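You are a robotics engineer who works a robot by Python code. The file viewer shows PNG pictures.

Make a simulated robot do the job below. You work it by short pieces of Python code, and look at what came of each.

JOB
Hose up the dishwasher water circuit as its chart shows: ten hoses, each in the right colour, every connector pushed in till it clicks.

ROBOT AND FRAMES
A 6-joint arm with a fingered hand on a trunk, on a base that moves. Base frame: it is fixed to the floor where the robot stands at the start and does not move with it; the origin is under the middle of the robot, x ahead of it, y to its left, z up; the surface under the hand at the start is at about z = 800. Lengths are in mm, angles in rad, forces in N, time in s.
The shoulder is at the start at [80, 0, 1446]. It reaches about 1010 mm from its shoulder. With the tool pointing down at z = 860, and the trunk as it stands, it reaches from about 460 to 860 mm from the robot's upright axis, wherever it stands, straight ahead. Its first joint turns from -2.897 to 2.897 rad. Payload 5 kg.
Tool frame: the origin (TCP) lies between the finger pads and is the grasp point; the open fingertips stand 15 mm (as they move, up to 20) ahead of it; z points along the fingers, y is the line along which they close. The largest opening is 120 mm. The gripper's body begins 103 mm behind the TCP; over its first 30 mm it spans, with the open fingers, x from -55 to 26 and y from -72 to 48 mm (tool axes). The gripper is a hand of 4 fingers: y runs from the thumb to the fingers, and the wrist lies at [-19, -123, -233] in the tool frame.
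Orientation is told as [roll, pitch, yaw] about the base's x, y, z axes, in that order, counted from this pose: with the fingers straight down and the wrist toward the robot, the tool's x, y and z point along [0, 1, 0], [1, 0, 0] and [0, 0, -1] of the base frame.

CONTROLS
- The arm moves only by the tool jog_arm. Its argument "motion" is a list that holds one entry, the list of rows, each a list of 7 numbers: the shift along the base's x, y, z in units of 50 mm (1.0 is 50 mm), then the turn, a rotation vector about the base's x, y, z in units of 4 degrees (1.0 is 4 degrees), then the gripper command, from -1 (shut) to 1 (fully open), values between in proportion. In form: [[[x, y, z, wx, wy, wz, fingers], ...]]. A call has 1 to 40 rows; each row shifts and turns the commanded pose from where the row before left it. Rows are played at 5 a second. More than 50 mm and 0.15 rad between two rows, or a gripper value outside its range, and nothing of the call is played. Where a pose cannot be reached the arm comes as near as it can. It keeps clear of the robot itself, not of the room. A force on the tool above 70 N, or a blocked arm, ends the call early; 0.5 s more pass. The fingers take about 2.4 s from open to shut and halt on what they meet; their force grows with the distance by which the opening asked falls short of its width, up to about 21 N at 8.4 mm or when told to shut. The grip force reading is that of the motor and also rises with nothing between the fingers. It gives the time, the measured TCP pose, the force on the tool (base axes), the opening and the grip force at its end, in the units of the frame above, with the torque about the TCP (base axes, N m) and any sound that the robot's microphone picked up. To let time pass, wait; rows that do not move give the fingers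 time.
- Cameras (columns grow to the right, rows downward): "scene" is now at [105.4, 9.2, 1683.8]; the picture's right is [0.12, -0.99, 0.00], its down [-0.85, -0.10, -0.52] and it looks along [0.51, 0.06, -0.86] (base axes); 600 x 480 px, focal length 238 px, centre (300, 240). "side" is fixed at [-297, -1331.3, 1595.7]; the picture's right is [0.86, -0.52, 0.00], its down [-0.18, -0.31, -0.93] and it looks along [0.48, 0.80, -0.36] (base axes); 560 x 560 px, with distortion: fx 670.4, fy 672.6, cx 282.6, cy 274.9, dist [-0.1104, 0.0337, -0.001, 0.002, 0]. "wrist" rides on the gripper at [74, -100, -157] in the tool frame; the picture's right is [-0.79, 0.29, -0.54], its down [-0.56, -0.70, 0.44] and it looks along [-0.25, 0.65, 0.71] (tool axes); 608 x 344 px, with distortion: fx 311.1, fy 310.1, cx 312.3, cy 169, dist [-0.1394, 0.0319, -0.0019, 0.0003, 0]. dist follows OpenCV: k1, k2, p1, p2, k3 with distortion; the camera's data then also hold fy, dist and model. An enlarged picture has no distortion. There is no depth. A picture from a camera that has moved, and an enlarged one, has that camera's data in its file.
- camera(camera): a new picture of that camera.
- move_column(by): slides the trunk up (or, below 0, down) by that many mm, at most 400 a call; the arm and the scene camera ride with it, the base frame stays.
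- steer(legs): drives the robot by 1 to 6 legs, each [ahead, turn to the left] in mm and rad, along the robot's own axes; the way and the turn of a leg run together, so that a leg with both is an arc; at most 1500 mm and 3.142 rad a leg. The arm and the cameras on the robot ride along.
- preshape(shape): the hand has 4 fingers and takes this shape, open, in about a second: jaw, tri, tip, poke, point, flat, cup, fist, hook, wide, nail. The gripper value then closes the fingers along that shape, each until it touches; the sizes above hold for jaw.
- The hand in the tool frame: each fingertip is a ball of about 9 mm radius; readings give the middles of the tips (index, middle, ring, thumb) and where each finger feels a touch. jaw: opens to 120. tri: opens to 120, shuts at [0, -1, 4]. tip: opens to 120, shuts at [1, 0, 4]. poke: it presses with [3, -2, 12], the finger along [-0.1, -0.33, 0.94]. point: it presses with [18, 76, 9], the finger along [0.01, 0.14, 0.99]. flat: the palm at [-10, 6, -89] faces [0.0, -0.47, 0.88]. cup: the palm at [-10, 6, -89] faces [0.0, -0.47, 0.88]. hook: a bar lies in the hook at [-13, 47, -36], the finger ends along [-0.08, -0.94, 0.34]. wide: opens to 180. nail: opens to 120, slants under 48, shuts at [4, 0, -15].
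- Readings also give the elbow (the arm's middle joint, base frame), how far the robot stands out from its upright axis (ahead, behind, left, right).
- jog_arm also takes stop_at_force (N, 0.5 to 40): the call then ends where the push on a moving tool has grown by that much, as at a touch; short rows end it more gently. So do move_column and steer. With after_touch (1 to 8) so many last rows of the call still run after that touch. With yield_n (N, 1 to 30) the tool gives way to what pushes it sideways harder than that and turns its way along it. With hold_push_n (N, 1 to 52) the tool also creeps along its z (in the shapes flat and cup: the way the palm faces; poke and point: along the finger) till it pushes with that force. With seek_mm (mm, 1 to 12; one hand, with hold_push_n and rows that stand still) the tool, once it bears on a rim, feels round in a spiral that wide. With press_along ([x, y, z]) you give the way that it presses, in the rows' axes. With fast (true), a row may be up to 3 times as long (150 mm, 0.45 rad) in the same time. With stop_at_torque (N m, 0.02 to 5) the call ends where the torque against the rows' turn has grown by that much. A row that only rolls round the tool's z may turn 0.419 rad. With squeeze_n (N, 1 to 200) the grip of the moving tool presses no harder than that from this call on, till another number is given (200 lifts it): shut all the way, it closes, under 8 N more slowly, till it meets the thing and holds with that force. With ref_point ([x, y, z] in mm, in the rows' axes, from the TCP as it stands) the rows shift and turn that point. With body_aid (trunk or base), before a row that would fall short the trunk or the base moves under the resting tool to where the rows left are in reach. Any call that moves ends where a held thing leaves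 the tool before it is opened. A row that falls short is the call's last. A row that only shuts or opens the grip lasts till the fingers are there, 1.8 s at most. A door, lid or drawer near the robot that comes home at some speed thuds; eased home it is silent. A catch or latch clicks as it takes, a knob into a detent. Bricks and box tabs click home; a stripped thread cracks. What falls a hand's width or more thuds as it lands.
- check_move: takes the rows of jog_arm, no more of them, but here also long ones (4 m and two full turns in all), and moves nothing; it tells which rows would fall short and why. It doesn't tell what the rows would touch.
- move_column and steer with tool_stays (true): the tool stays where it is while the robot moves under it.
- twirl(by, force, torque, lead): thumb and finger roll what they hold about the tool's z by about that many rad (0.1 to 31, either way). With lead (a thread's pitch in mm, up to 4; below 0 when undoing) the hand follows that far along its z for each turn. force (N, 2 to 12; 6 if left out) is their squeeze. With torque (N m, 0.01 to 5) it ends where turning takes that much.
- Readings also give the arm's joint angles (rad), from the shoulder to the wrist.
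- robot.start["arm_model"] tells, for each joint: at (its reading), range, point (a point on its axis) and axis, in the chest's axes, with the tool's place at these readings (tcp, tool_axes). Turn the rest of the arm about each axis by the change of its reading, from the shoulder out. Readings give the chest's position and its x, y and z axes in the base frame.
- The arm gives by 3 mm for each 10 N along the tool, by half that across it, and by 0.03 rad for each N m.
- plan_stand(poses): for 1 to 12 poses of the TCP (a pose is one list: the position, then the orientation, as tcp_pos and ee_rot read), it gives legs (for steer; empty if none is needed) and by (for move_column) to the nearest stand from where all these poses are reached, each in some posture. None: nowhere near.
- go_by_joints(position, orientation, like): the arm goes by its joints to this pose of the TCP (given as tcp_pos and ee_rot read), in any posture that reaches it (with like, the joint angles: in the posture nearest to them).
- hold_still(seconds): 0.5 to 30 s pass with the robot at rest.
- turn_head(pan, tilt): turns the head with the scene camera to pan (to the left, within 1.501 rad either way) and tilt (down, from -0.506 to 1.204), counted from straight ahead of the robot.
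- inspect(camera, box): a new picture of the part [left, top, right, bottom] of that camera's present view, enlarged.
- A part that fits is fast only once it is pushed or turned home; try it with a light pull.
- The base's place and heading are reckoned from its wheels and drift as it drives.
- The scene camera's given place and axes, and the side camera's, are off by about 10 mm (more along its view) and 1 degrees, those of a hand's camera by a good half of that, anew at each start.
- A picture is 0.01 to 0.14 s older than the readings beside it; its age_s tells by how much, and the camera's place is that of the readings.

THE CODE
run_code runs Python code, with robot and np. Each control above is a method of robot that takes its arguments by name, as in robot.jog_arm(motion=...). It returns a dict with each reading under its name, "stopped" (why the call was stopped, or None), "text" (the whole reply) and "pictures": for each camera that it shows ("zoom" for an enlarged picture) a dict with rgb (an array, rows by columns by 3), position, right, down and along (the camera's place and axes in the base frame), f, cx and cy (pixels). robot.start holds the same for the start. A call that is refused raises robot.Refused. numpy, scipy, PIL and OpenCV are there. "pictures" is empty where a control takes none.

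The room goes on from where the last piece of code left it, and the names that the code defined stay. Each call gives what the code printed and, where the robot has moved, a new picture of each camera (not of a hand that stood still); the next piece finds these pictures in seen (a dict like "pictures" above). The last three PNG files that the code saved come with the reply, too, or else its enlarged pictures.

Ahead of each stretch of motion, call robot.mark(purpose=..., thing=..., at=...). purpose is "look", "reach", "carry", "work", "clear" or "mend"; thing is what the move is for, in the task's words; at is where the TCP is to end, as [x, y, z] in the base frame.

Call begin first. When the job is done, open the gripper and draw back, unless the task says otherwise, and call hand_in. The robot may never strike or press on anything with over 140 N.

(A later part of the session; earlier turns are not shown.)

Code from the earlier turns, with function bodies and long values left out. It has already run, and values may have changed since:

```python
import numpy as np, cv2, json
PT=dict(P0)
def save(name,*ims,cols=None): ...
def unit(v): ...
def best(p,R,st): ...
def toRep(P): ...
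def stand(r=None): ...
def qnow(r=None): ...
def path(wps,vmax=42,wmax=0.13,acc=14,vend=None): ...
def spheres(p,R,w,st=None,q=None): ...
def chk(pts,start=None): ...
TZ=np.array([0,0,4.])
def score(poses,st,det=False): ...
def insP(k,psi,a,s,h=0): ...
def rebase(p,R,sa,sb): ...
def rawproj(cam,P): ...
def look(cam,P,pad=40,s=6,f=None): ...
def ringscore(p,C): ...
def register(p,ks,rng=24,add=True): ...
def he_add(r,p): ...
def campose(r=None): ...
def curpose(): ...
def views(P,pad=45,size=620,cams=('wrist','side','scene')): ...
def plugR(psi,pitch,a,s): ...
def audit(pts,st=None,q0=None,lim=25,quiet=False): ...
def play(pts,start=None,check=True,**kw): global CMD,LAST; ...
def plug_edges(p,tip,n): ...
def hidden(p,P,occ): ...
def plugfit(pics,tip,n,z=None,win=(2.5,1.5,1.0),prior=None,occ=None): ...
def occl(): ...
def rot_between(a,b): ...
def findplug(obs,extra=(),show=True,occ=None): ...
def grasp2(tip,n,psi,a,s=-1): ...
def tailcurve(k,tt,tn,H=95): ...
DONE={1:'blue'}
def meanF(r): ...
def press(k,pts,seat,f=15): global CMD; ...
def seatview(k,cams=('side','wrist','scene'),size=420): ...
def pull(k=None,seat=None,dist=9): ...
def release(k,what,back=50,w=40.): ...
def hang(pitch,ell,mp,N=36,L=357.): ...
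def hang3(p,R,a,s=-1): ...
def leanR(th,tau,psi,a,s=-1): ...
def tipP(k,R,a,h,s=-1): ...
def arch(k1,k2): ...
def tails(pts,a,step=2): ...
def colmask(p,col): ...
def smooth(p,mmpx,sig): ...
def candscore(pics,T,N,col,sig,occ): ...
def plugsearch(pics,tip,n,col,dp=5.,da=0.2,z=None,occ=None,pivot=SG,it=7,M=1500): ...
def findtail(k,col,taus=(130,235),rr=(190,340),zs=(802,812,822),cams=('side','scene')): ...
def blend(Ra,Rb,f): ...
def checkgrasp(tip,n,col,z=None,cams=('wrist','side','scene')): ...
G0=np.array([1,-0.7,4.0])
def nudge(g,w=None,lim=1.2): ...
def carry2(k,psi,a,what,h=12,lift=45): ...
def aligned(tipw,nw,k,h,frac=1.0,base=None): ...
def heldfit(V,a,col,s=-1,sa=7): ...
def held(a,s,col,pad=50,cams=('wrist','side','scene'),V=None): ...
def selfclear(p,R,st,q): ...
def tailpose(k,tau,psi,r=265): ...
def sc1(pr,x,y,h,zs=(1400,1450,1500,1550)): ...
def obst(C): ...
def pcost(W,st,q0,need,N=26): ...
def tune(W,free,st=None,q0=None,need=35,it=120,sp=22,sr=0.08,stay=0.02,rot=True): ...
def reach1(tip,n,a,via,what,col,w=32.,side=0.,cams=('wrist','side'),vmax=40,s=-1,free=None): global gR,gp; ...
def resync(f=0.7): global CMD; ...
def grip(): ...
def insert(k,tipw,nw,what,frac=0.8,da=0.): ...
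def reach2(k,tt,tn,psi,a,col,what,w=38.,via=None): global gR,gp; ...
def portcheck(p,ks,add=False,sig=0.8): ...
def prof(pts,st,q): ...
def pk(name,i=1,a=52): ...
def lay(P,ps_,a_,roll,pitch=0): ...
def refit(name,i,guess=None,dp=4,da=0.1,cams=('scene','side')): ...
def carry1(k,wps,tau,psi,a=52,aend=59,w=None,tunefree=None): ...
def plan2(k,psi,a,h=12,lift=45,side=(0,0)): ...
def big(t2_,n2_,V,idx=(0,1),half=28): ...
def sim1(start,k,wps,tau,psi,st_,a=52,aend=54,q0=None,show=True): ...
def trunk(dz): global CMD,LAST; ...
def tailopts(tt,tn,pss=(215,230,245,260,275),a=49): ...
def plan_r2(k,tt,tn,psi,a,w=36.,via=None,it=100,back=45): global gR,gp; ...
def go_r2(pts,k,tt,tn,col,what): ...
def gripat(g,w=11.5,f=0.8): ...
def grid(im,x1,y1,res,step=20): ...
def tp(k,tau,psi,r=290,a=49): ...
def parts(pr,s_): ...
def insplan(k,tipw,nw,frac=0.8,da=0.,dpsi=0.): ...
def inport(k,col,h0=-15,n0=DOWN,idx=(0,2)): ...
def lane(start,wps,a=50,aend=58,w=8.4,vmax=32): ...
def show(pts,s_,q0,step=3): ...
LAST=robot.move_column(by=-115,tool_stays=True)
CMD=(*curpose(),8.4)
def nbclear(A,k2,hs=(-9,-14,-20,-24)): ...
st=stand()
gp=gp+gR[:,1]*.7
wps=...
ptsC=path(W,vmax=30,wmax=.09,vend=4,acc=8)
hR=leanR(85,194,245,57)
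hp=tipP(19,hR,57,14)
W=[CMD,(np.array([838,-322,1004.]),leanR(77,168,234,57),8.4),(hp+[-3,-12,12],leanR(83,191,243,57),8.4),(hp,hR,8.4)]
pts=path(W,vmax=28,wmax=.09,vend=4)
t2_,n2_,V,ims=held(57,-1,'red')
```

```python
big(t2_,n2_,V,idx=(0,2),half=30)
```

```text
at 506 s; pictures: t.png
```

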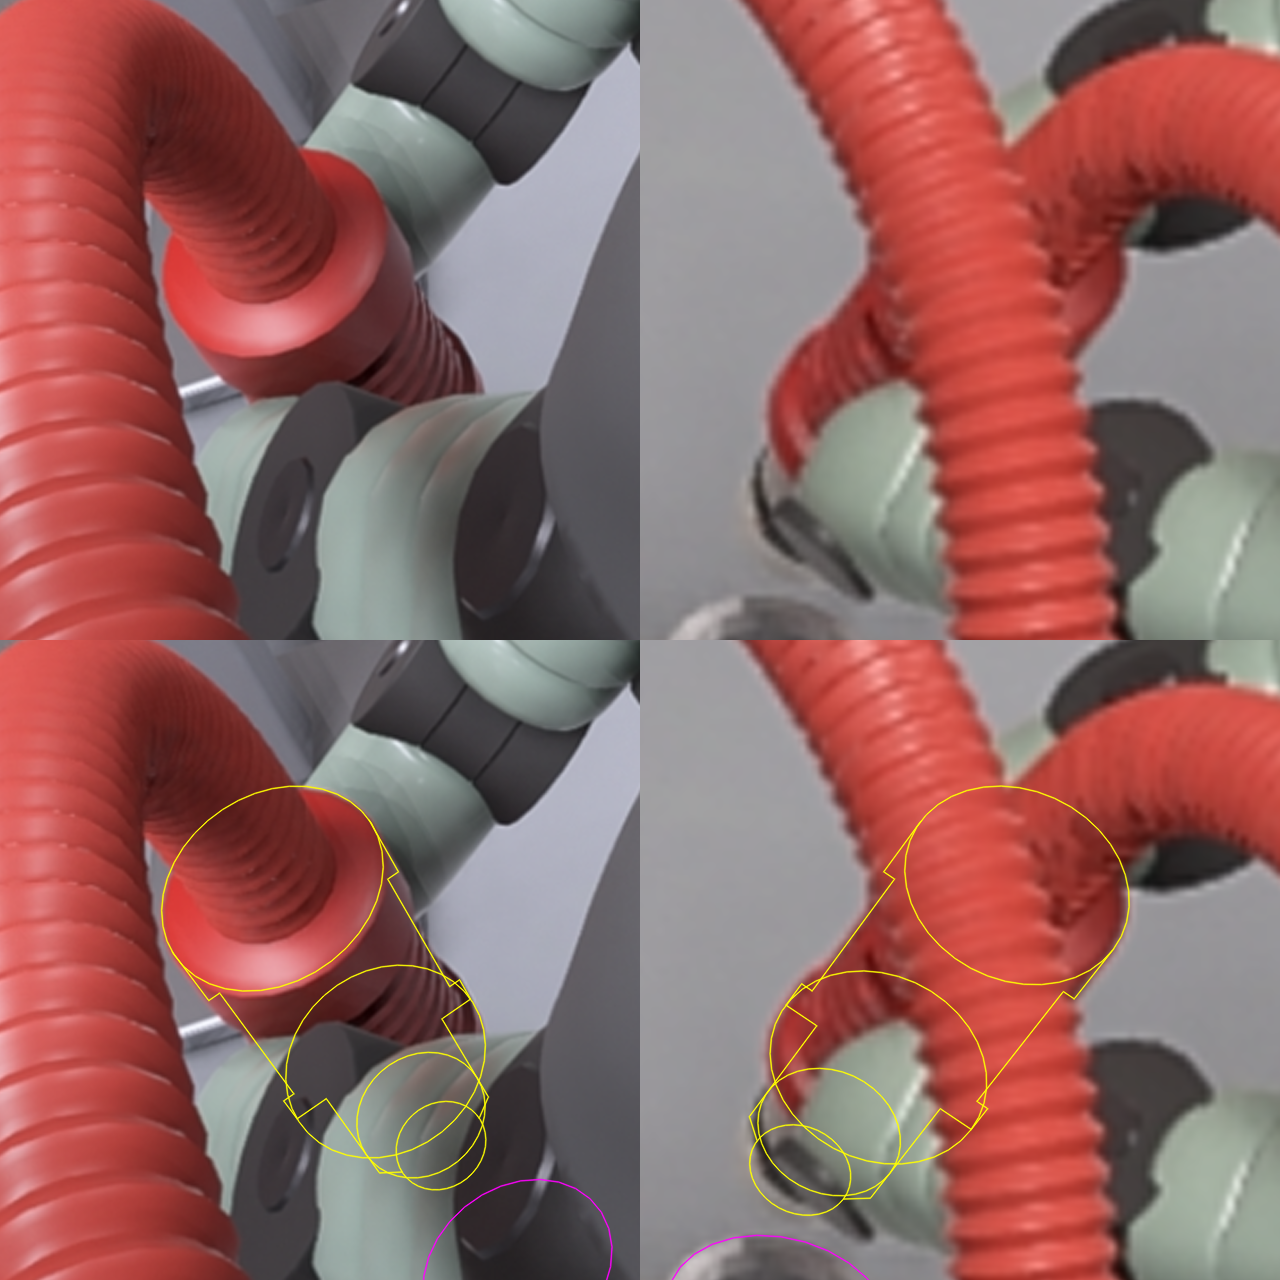

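```python
A_=aligned(t2_,n2_,19,7,0.9)
pts=path([CMD,A_],vmax=6,wmax=.06,acc=6); audit(pts,lim=30)
play(pts+[pts[-1]]); resync()
t2_,n2_,V,ims=held(51,-1,'red'); print('to port',(t2_-PT[19]).round(1)); save('a.png',*ims); big(t2_,n2_,V,idx=(0,2),half=34)
```

```text
rows 4 min margin 0.67 at 3 max dq 0.07 q end [ 0.24  0.66  1.08  0.93 -1.34 -0.  ]
{}
t 507.0 tcp [ 854.6 -198.2  938.1] F [0.1, 0.2, 0.4] M [0.01, -0.05, -0.01] w 16.7 gf 8.9 stopped None
   fingertips: [[2.3, 16.5, 4.8], [-11.1, -3.4, -69.2], [-34.0, -4.7, -78.0], [-0.5, -16.0, 2.4]]
   touch: [[1.4, 9.7, 4.0], -, -, [1.3, -9.2, 3.2]]
   joints allow a turn about the tool's z of: [1.571, -0.524]
   err [ 0.4 -0.   0.5] [-0.005 -0.003 -0.002]
cands [(np.float64(43.5), [0.0, 0.0, 0.0]), (np.float64(43.3), [-1.8, 1.7, 0.9]), (np.float64(42.9), [0.1, -0.0, -0.2]), (np.float64(35.8), [-4.4, -4.4, 2.3])]
plug in tool [-28.7   4.5  27. ] [-0.781  0.065  0.621] a=51.5 grip pt [-0.5  2.2  4.6] world [ 858.3 -195.9  898.9] [-0.008  0.018 -1.   ]
to port [ 1.2 -0.4  4.9]
at 507 s; pictures: scene, wrist, side, a.png, t.png
```

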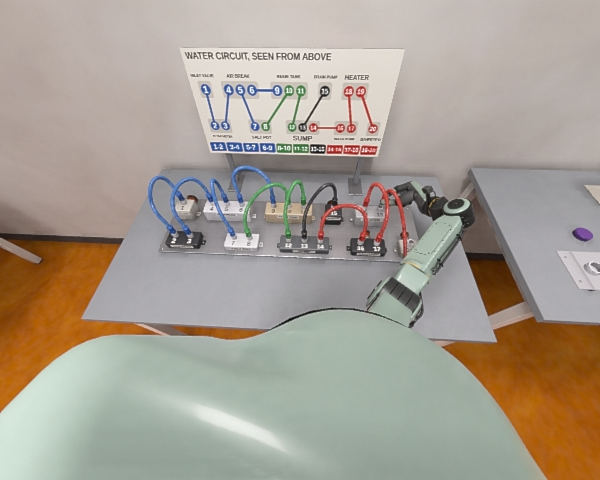

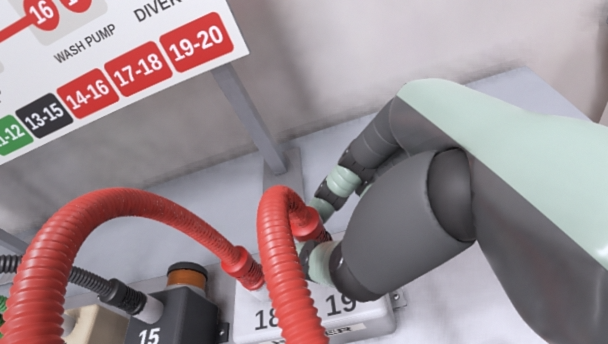

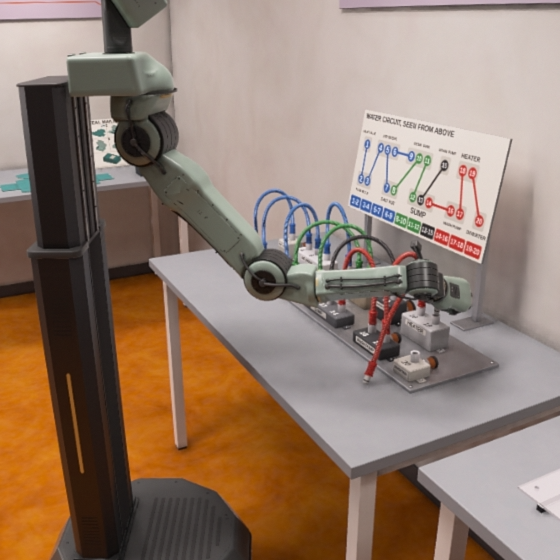

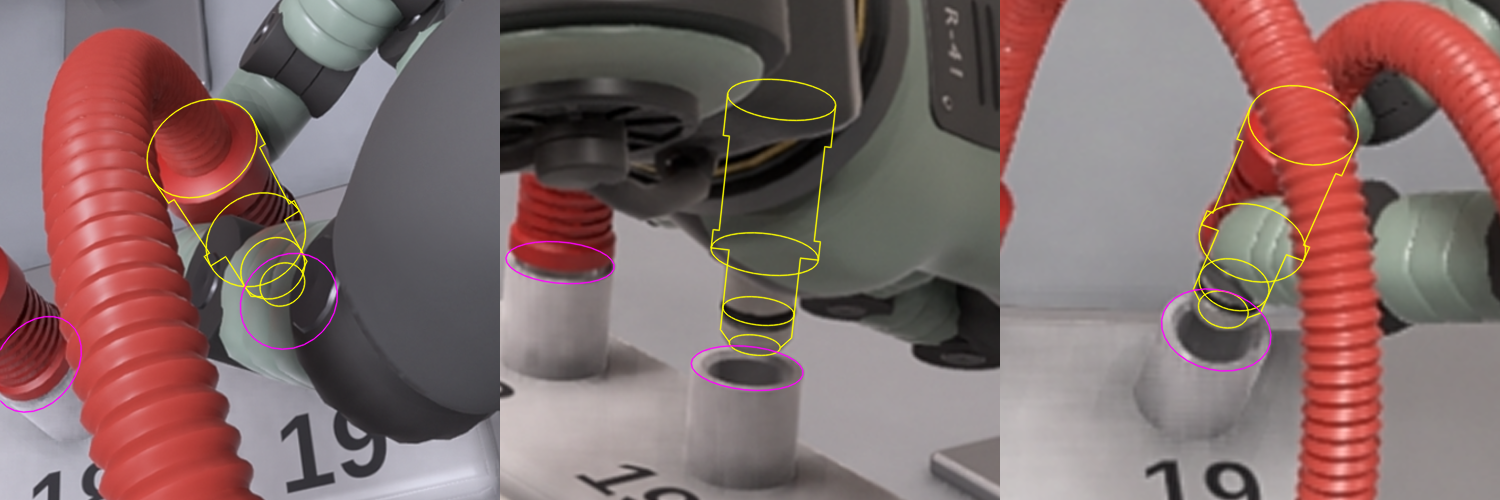

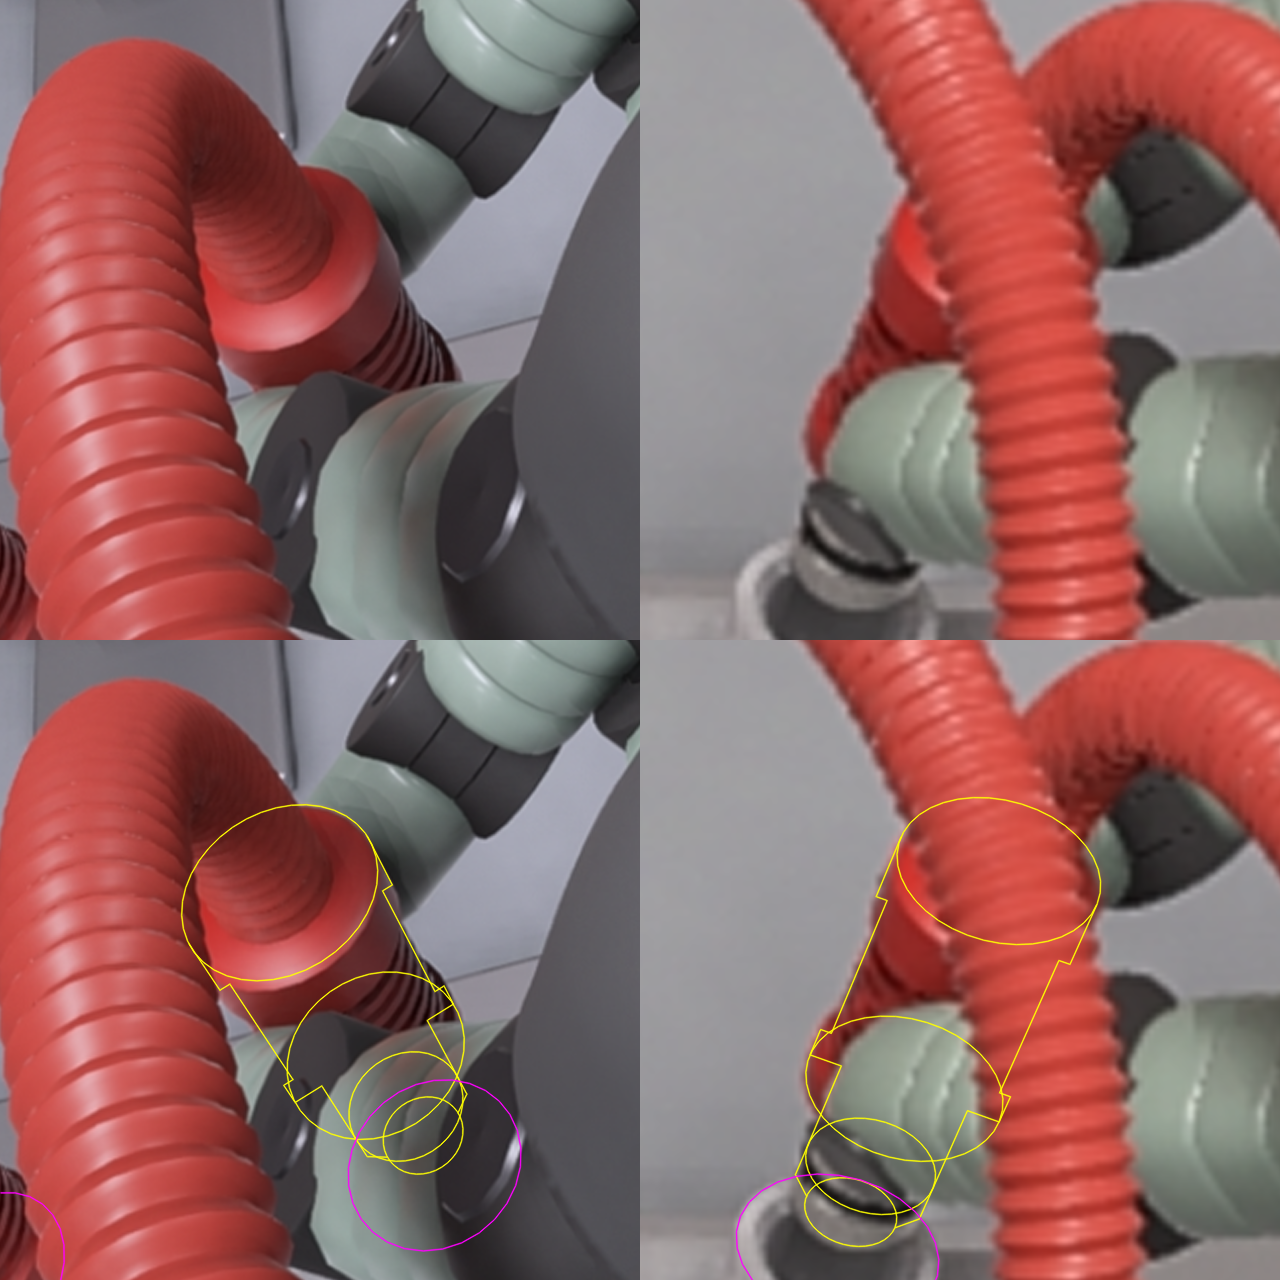

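```python
ok=insert(19,t2_,n2_,'red hose',frac=.3,da=0)
print(ok)
```

```text
rows 7 min margin 0.65 at 6 max dq 0.05 q end [ 0.24  0.65  1.01  0.95 -1.28 -0.08]
{'ports': (1.8, 'index', 6)}
t 508.8 tcp [ 855.4 -197.8  923.6] F [0.8, -0.1, 2.2] M [-0.02, -0.07, -0.04] w 16.9 gf 17.2 stopped None
   fingertips: [[2.3, 16.5, 4.8], [-11.1, -3.4, -69.2], [-34.0, -4.7, -78.0], [-0.7, -16.4, 2.8]]
   touch: [[1.5, 11.4, 4.8], -, -, [1.6, -8.6, 3.0]]
   joints allow a turn about the tool's z of: [1.571, -0.524]
   err [ 1.1 -0.3 -0.1] [ 0.002 -0.001 -0.001]
t 512.2 tcp [ 855.  -200.4  909.2] F [0.0, -1.1, 2.5] M [0.01, -0.02, -0.04] w 15.2 gf 20.6 stopped stopped in row 14: the force on the tool changed by as much as was asked; the commanded pose now lies on the row's line, as far along as the tool got
   fingertips: [[4.6, 14.4, 6.1], [-11.1, -3.4, -69.2], [-34.0, -4.7, -78.0], [2.0, -16.8, 2.4]]
   touch: [[4.8, 10.0, 5.1], -, -, [2.2, -8.8, 2.7]]
   joints allow a turn about the tool's z of: [1.571, -0.524]
   heard: snap
   stopped in row 14: the force on the tool changed by as much as was asked; the commanded pose now lies on the row's line, as far along as the tool got
t 513.8 tcp [ 853.8 -198.3  909.9] F [-1.1, -0.3, -5.2] M [-0.04, 0.07, 0.02] w 15.1 gf 20.8 stopped stopped in row 5: the force on the tool changed by as much as was asked; the commanded pose now lies on the row's line, as far along as the tool got
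   fingertips: [[4.6, 14.4, 6.1], [-11.1, -3.4, -69.2], [-34.0, -4.7, -78.0], [1.6, -15.6, 3.2]]
   touch: [[4.0, 10.3, 5.3], -, -, [1.9, -8.8, 3.1]]
   joints allow a turn about the tool's z of: [1.571, -0.524]
   stopped in row 5: the force on the tool changed by as much as was asked; the commanded pose now lies on the row's line, as far along as the tool got
pull holds rise 1.5
True
at 514 s; pictures: scene, wrist, side
```

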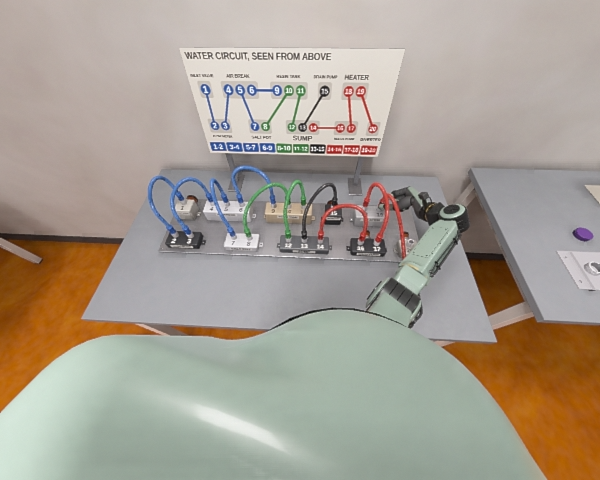

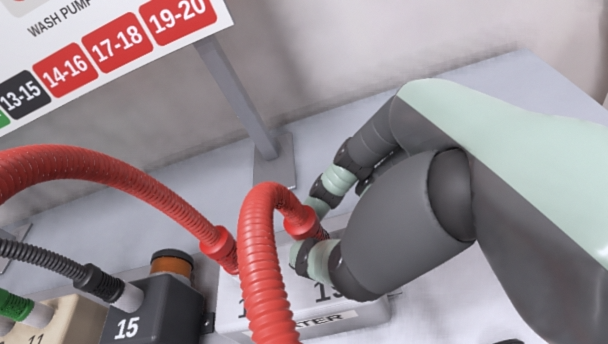

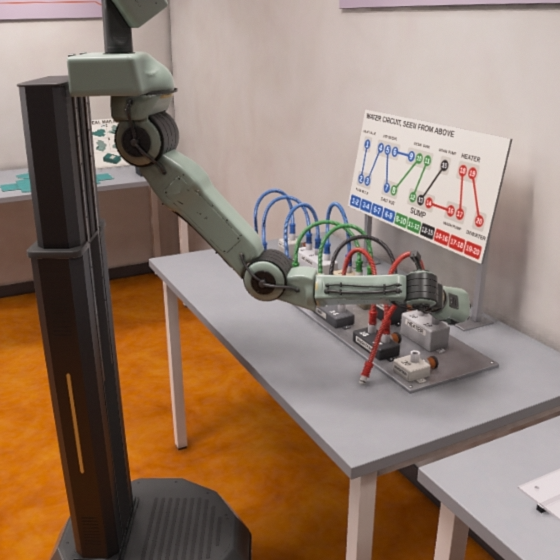

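```python
DONE[19]='red'; release(19,'red hose'); resync()
tt,tn,V,ims2=findtail(19,'red',taus=(180,220))
save('b.png',*ims2)
st=stand(); SG=37; A2_=48; tailopts(tt,tn,(205,215,225,235,245))
```

```text
t 515.9 tcp [ 854.2 -198.8  912.6] F [0.4, -0.1, 0.4] M [-0.01, -0.01, 0.01] w 42.4 gf 0.0 stopped None
   mean force: [-0.41, -0.18, -1.95]
   fingertips: [[1.1, 29.3, 4.9], [-11.6, -5.0, -55.7], [-33.1, -8.3, -66.5], [0.1, -29.9, 3.4]]
   joints allow a turn about the tool's z of: [1.571, -0.524]
   err [ 0.6 -0.8  2.1] [ 0.    -0.002 -0.001]
scores [39, 37, 27] tip [ 585.4 -243.3  798.9] az 192 pitch 59 tau 190 r 276
205 0.6 {'table': (18, 'index')}
215 0.5 {'table': (16, 'index'), 'board': (33, 'index')}
225 0.4 {'table': (14, 'index'), 'board': (29, 'index'), 'blk20': (29, 'index')}
235 0.3 {'table': (12, 'index'), 'board': (26, 'index'), 'blk20': (20, 'index')}
245 0.22 {'table': (11, 'index'), 'board': (23, 'index'), 'blk20': (12, 'index')}
at 516 s; pictures: scene, wrist, side, b.png
```

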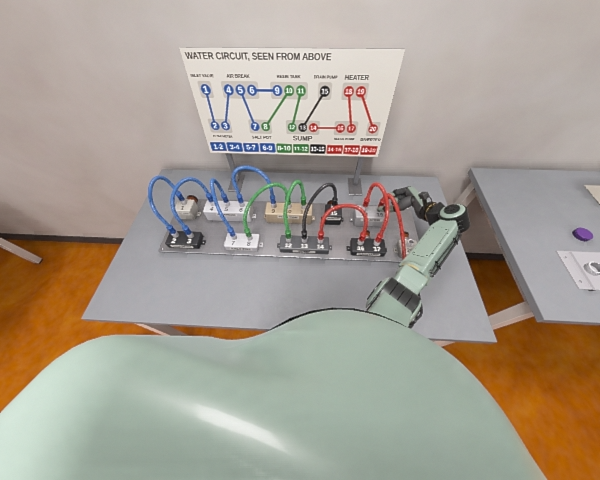

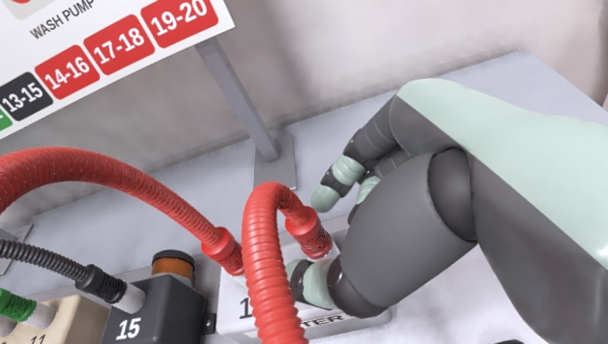

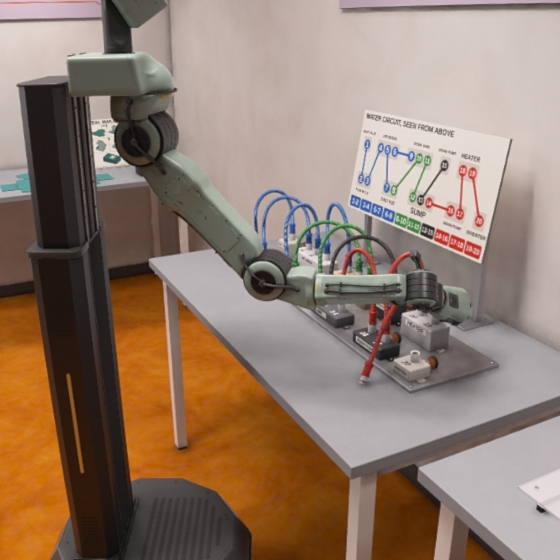

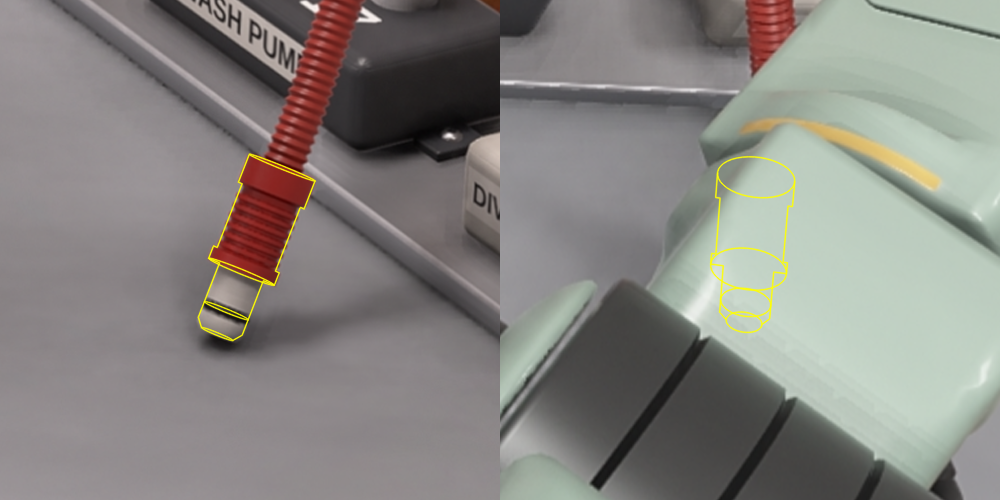

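```python
cp=V[0]['position']; d_=unit(tt-cp); tt=tt+d_*((802.9-tt[2])/d_[2]); print(tt.round(1))
pts=plan_r2(19,tt,tn,220,A2_); chk(pts)
dist=[np.linalg.norm(p[0]-gp) for p in pts]; i0=max(i for i,d in enumerate(dist) if d>38); print(i0,np.round(dist))
m_,wo_,_=audit(pts,quiet=True); assert m_>0.12 and wo_['column'][0]>45
robot.mark(purpose='reach',thing='free end of the red hose from port 19',at=toRep(gp).round().tolist())
play(pts[:i0+1]); resync()
t_,n_,g=checkgrasp(tt,tn,'red')
```

```text
[ 580.9 -248.8  802.9]
tune 48 -> 11 [[-6.0, -25.0, -15.0]]
rows 18 min margin 0.29 at 10 max dq 0.14 q end [ 0.42  0.18  1.83  0.29 -1.58  0.21]
{'table': (18.6, 'index', 17), 'board': (36.2, 'index', 17), 'blk18': (33.6, 'index', 0), 'blk20': (38.2, 'index', 17), 'ports': (18.2, 'index', 0), '17-18': (44.7, 'thumb', 0), 'cur': (11.6, 'thumb', 1)}
[[854.0, -199.0, 912.0], [843.0, -227.0, 952.0], [693.0, -312.0, 935.0], [592.0, -265.0, 879.0], [598.0, -247.0, 838.0]]
hose gap [12, 11, 21, 33, 40, 44, 46, 45, 39, 35, 32, 31, 28, 20, 14, 14, 14, 14]
every row is in reach
fingertips at the last pose, as now bent (base frame): [[605.0, -267.0, 827.0], [565.0, -270.0, 886.0], [545.0, -282.0, 889.0], [570.0, -222.0, 842.0]]
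12 [272. 273. 265. 242. 219. 195. 173. 149. 124. 101.  82.  64.  48.  32.
  20.  10.   3.   0.]
t 518.8 tcp [ 588.8 -263.9  882.1] F [-0.5, 0.5, 0.4] M [0.01, -0.01, 0.0] w 37.3 gf 0.1 stopped None
   fingertips: [[-0.4, 26.8, 5.1], [-10.8, -5.1, -56.6], [-33.1, -8.7, -66.0], [0.3, -27.8, 2.5]]
   joints allow a turn about the tool's z of: [0.873, -1.571]
   err [-2.3  2.1  0.3] [-0.001 -0.008  0.004]
moved [-0.6 -0.9  0.2] [-0.03 -0.04  0.02] grip point in tool [ 1.5  1.3 52.8]
at 519 s; pictures: scene, wrist, side, t.png
```

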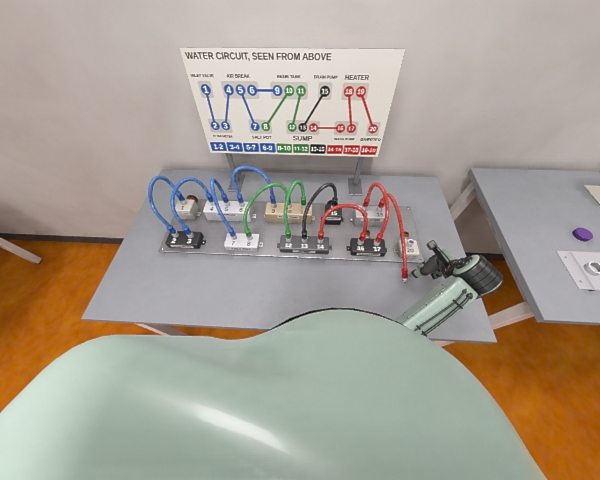

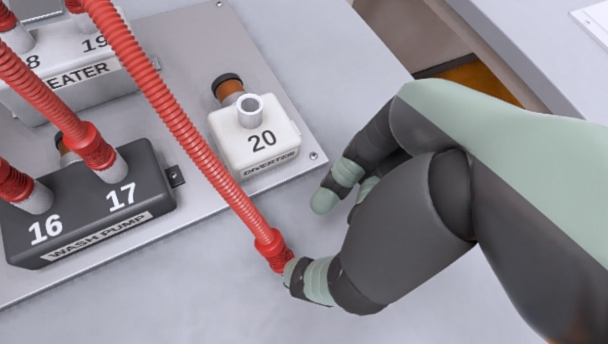

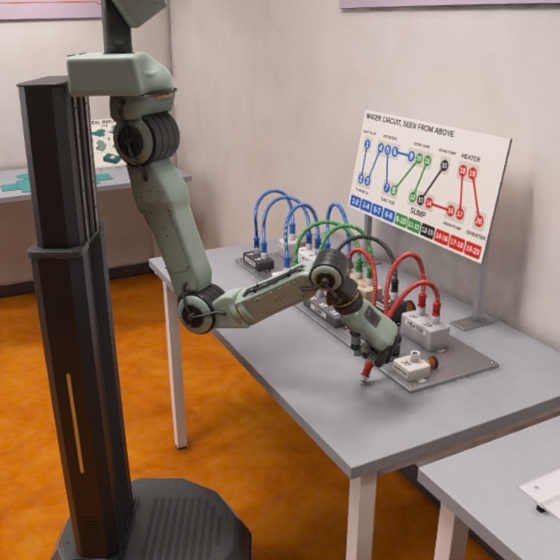

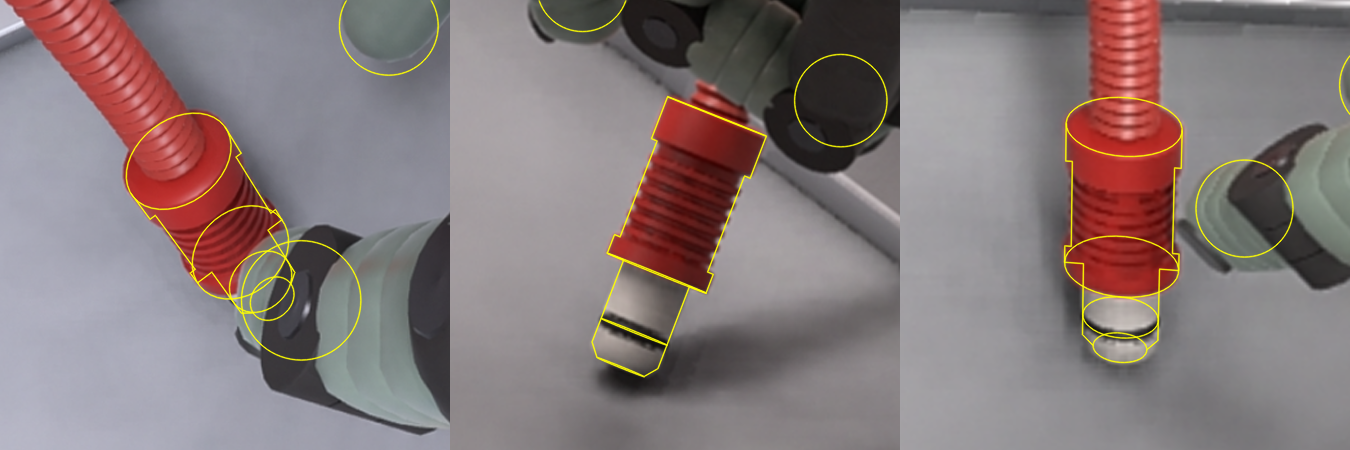

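```python
tt,tn=t_,n_
gp,gR=grasp2(tt,tn,220,A2_); gp=gp+gR@(TZ-G0)
pts=path([CMD,(gp,gR,35.)],vmax=18,vend=3.5,acc=8); audit(pts,lim=40)
play(pts); resync()
t_,n_,g=checkgrasp(tt,tn,'red')
```

```text
rows 6 min margin 0.33 at 0 max dq 0.03 q end [ 0.39  0.17  1.85  0.23 -1.57  0.2 ]
{'table': (18.4, 'index', 5), 'board': (36.1, 'index', 5), 'blk20': (37.1, 'index', 5), 'cur': (12.9, 'thumb', 3)}
t 520.3 tcp [ 598.7 -246.1  838.2] F [0.1, 0.5, 0.0] M [-0.01, -0.01, -0.02] w 36.6 gf 0.1 stopped None
   fingertips: [[-0.4, 26.8, 5.1], [-10.8, -5.1, -56.6], [-33.1, -8.7, -66.0], [-0.2, -27.4, 2.5]]
   joints allow a turn about the tool's z of: [1.047, -1.745]
   err [-0.  -0.1  1.1] [0.003 0.001 0.007]
moved [-0.2 -0.4  0.1] [ 0.   -0.01 -0.  ] grip point in tool [ 0.4 -0.5  4.9]
at 520 s; pictures: scene, wrist, side, t.png
```

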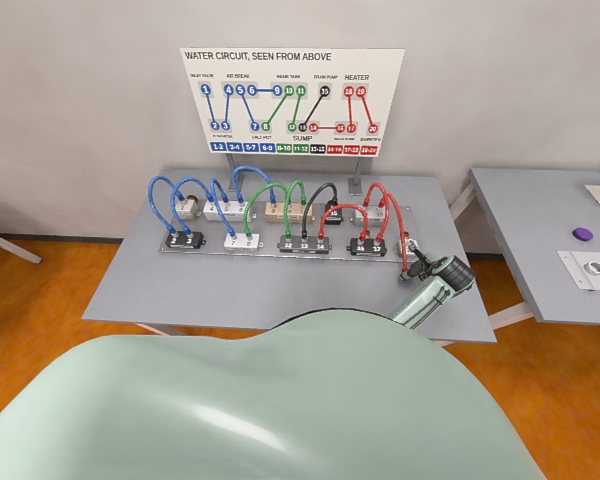

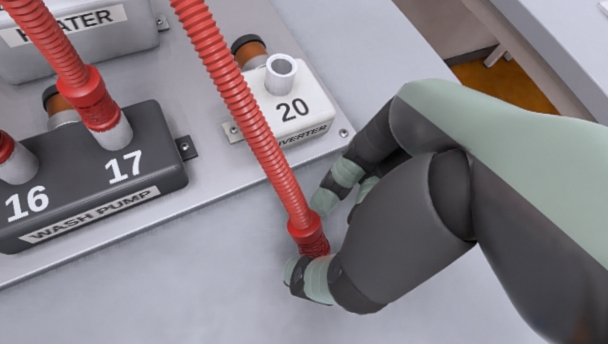

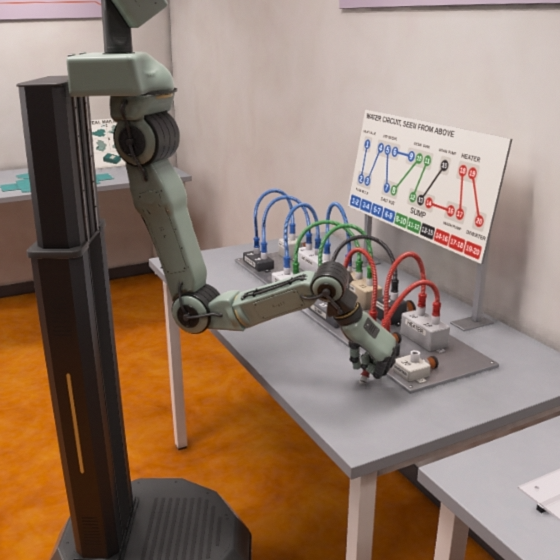

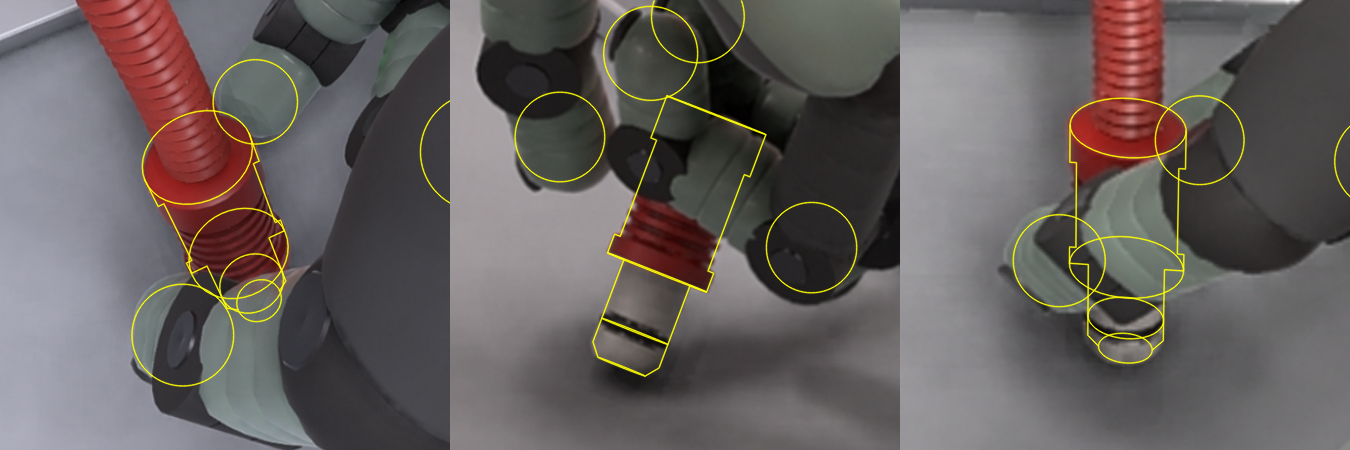

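```python
gripat(g,f=.7)
WG=8.4 if LAST['grip_force']<7 else 11.5
print(WG)
t2_,n2_,V,ims=held(A2_,-1,'red'); save('a.png',*ims)
for ps_ in (225,235,245):
    pts=plan2(20,ps_,A2_+1,lift=55)
    p_,R_=insP(20,ps_,A2_,-1,h=0); q=best(p_,R_,st)[1]; C,r,nm=spheres(p_,R_,12,st,q); o=obst(C)
    print(ps_,round(score([(p_,R_)],st),2),{k:(round(float((d-r).min())),nm[(d-r).argmin()]) for k,d in o.items() if (d-r).min()<35})
```

```text
t 522.0 tcp [ 598.6 -247.1  836.8] F [0.2, 0.4, 0.7] M [0.0, 0.01, 0.0] w 15.8 gf 12.8 stopped None
   fingertips: [[2.8, 15.4, 4.5], [-11.4, -3.6, -64.0], [-33.3, -8.2, -73.2], [-1.1, -16.6, 3.2]]
   touch: [[2.1, 9.1, 5.0], -, -, [0.0, -9.6, 2.9]]
   joints allow a turn about the tool's z of: [1.047, -1.92]
   err [ 0.9 -0.8 -0.6] [ 0.002 -0.     0.003]
shear [ 3.9 32.   1.3]
11.5
cands [(np.float64(53.2), [0.0, 0.0, 0.0]), (np.float64(53.2), [0.0, -0.0, 0.0]), (np.float64(53.0), [0.7, 0.4, -0.3]), (np.float64(49.2), [-1.0, -1.3, 0.9])]
plug in tool [-26.4   1.9  27.7] [-0.75   0.033  0.66 ] a=48.6 grip pt [1.4 0.7 3.3] world [ 582.5 -252.9  802.9] [-0.512 -0.182 -0.84 ]
rows 12 min margin 0.36 at 2 max dq 0.09 q end [ 0.5   0.34  1.55  0.85 -1.31  0.09]
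{'table': (28.5, 'index', 0)}
225 0.6 {'blk20': (30, 'thumb'), 'ports': (9, 'thumb')}
rows 12 min margin 0.34 at 3 max dq 0.10 q end [ 0.51  0.44  1.39  0.94 -1.42 -0.07]
{'table': (28.9, 'index', 0)}
235 0.6 {'blk20': (30, 'thumb'), 'ports': (9, 'thumb')}
rows 13 min margin 0.32 at 3 max dq 0.10 q end [ 0.52  0.55  1.21  1.   -1.52 -0.23]
{'table': (28.5, 'index', 0)}
245 0.53 {'blk20': (30, 'thumb'), 'ports': (9, 'thumb')}
at 522 s; pictures: scene, wrist, side, a.png
```

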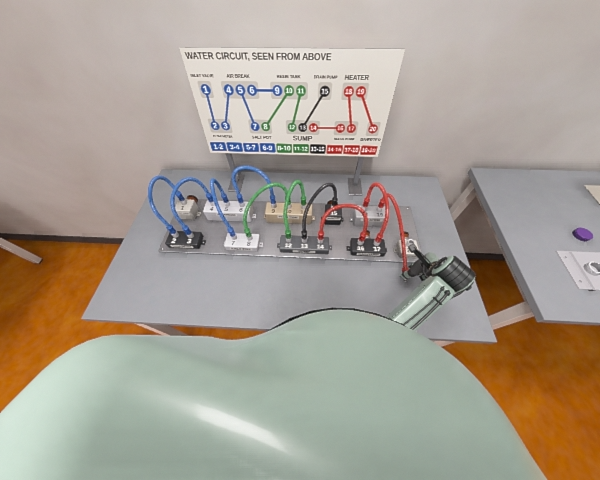

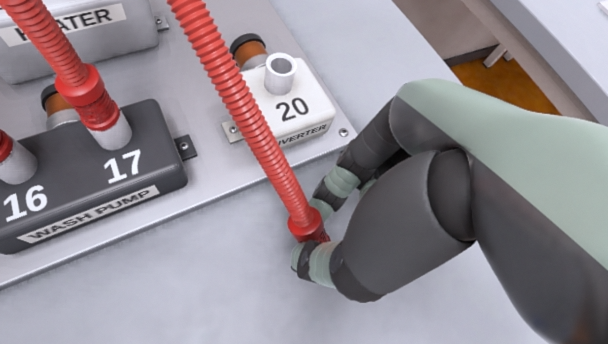

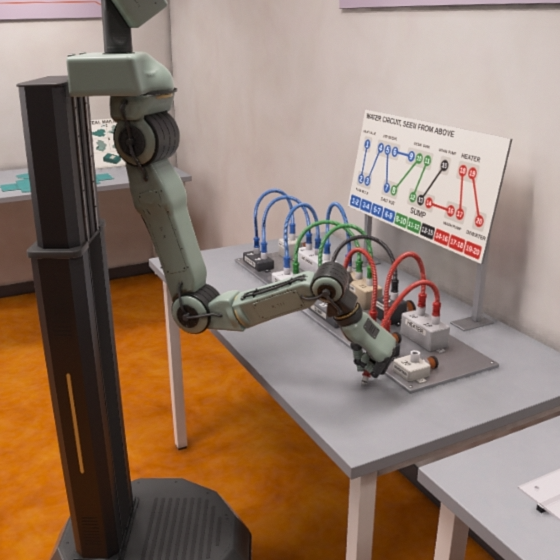

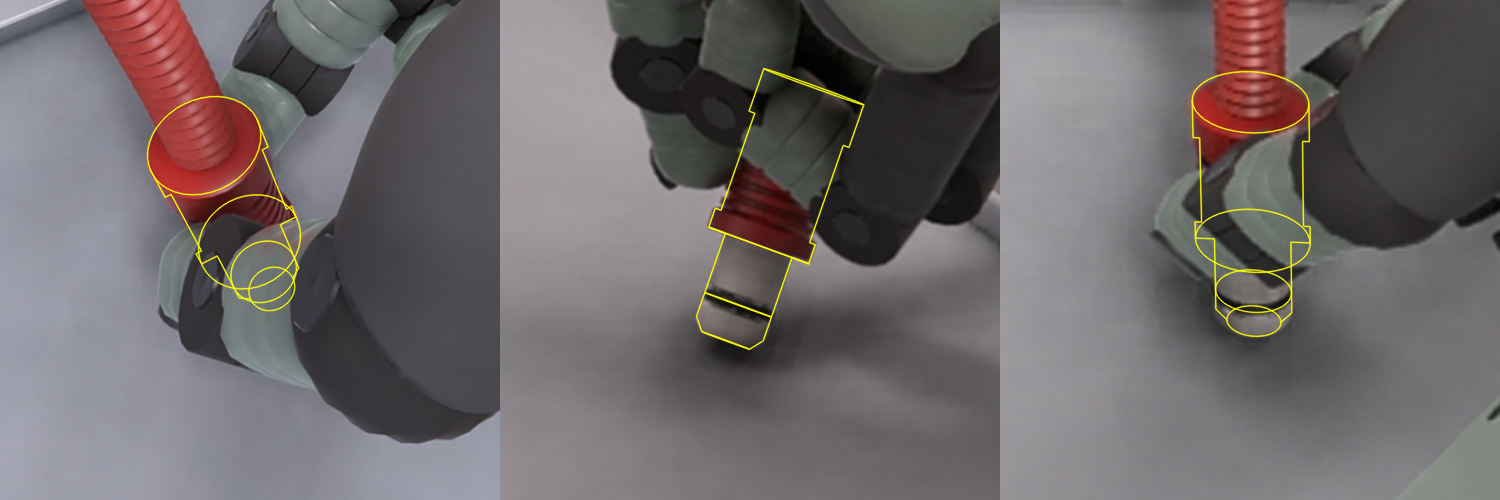

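```python
carry2(20,238,A2_+1,'red hose',lift=55)
t2_,n2_,V,ims=held(A2_,-1,'red'); print('to port',(t2_-PT[20]).round(1))
save('a.png',*ims)
```

```text
rows 13 min margin 0.33 at 3 max dq 0.09 q end [ 0.52  0.47  1.34  0.96 -1.45 -0.12]
{'table': (27.9, 'index', 0)}
t 525.2 tcp [ 708.7 -286.5  917.6] F [0.7, -0.2, 0.0] M [0.0, 0.0, -0.01] w 16.2 gf 13.4 stopped None
   fingertips: [[1.7, 16.0, 4.5], [-11.7, -3.1, -69.4], [-33.4, -4.5, -79.1], [1.2, -17.1, 2.4]]
   touch: [[2.0, 10.6, 4.6], -, -, [-0.4, -9.7, 3.3]]
   joints allow a turn about the tool's z of: [1.571, -0.873]
   err [0.4 0.4 0.3] [-0.004  0.003  0.   ]
cands [(np.float64(47.5), [0.0, 0.0, 0.0]), (np.float64(47.3), [-0.1, -0.2, -0.1]), (np.float64(46.8), [0.5, 0.2, 0.5]), (np.float64(23.6), [-5.3, -6.1, 2.4])]
plug in tool [-26.5   0.4  27.4] [-0.745  0.004  0.667] a=48.2 grip pt [1.1 0.3 2.7] world [ 710.4 -284.3  879.9] [ 0.008  0.006 -1.   ]
to port [ 0.7  0.3 14. ]
at 525 s; pictures: scene, wrist, side, a.png
```

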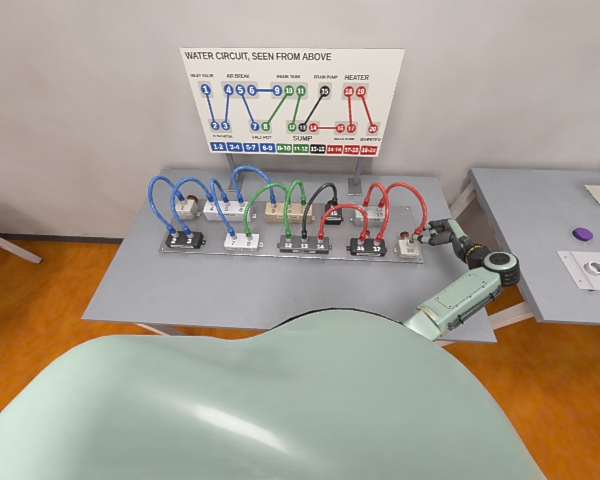

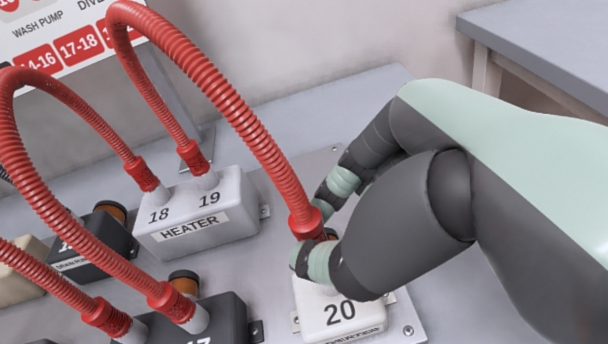

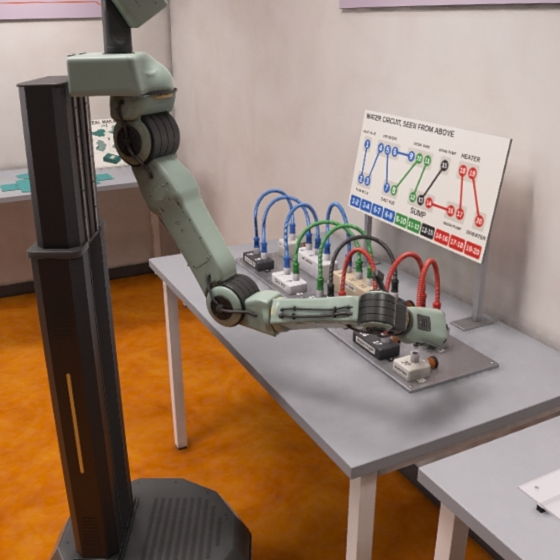

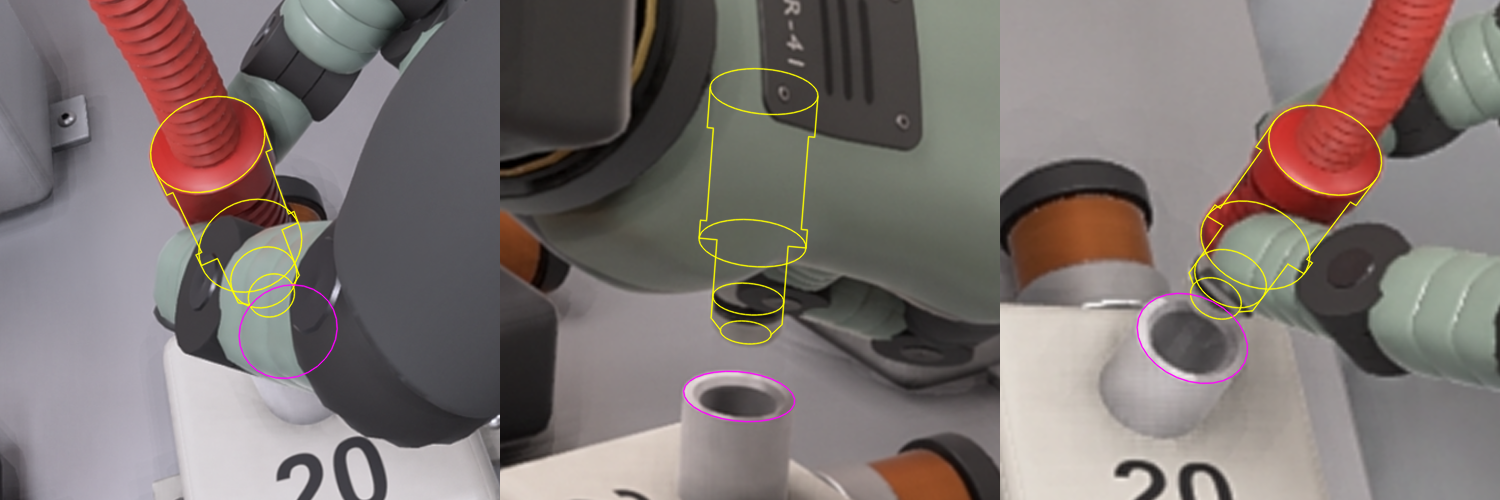

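```python
ok=insert(20,t2_,n2_,'red hose',frac=.8,da=0)
print(ok)
```

```text
rows 8 min margin 0.56 at 0 max dq 0.05 q end [ 0.51  0.46  1.25  0.96 -1.39 -0.2 ]
{'ports': (2.3, 'thumb', 7)}
t 527.1 tcp [ 707.2 -287.4  897. ] F [-0.2, 0.2, 2.4] M [0.03, 0.01, 0.03] w 15.2 gf 11.1 stopped None
   fingertips: [[1.7, 16.0, 4.5], [-11.7, -3.1, -69.4], [-33.4, -4.5, -79.1], [0.9, -16.8, 3.3]]
   touch: [[1.9, 10.1, 4.9], -, -, [1.3, -10.8, 3.9]]
   joints allow a turn about the tool's z of: [1.745, -0.873]
   err [-0.  -1.   2.2] [-0.003 -0.008 -0.002]
t 530.2 tcp [ 706.5 -288.9  881.7] F [-2.9, -0.7, 4.0] M [0.07, 0.09, -0.06] w 13.4 gf 20.9 stopped stopped in row 13: the force on the tool changed by as much as was asked; the commanded pose now lies on the row's line, as far along as the tool got
   fingertips: [[6.3, 14.4, 5.5], [-11.7, -3.1, -69.4], [-33.2, -5.3, -76.9], [3.4, -17.1, 2.6]]
   touch: [[5.5, 9.2, 4.8], -, -, [2.4, -10.3, 3.6]]
   joints allow a turn about the tool's z of: [2.269, -0.698]
   heard: snap
   stopped in row 13: the force on the tool changed by as much as was asked; the commanded pose now lies on the row's line, as far along as the tool got
t 532.1 tcp [ 706.3 -288.3  882.5] F [-2.0, -0.4, -5.0] M [0.02, 0.12, 0.0] w 12.5 gf 20.9 stopped stopped in row 7: the force on the tool changed by as much as was asked; the commanded pose now lies on the row's line, as far along as the tool got
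   fingertips: [[6.3, 14.4, 5.5], [-11.7, -3.1, -69.4], [-33.2, -5.3, -76.9], [1.2, -16.0, 3.2]]
   touch: [[6.3, 9.5, 5.1], -, -, [2.4, -9.9, 3.6]]
   joints allow a turn about the tool's z of: [1.745, -0.873]
   stopped in row 7: the force on the tool changed by as much as was asked; the commanded pose now lies on the row's line, as far along as the tool got
pull holds rise 1.6
True
at 532 s; pictures: scene, wrist, side
```

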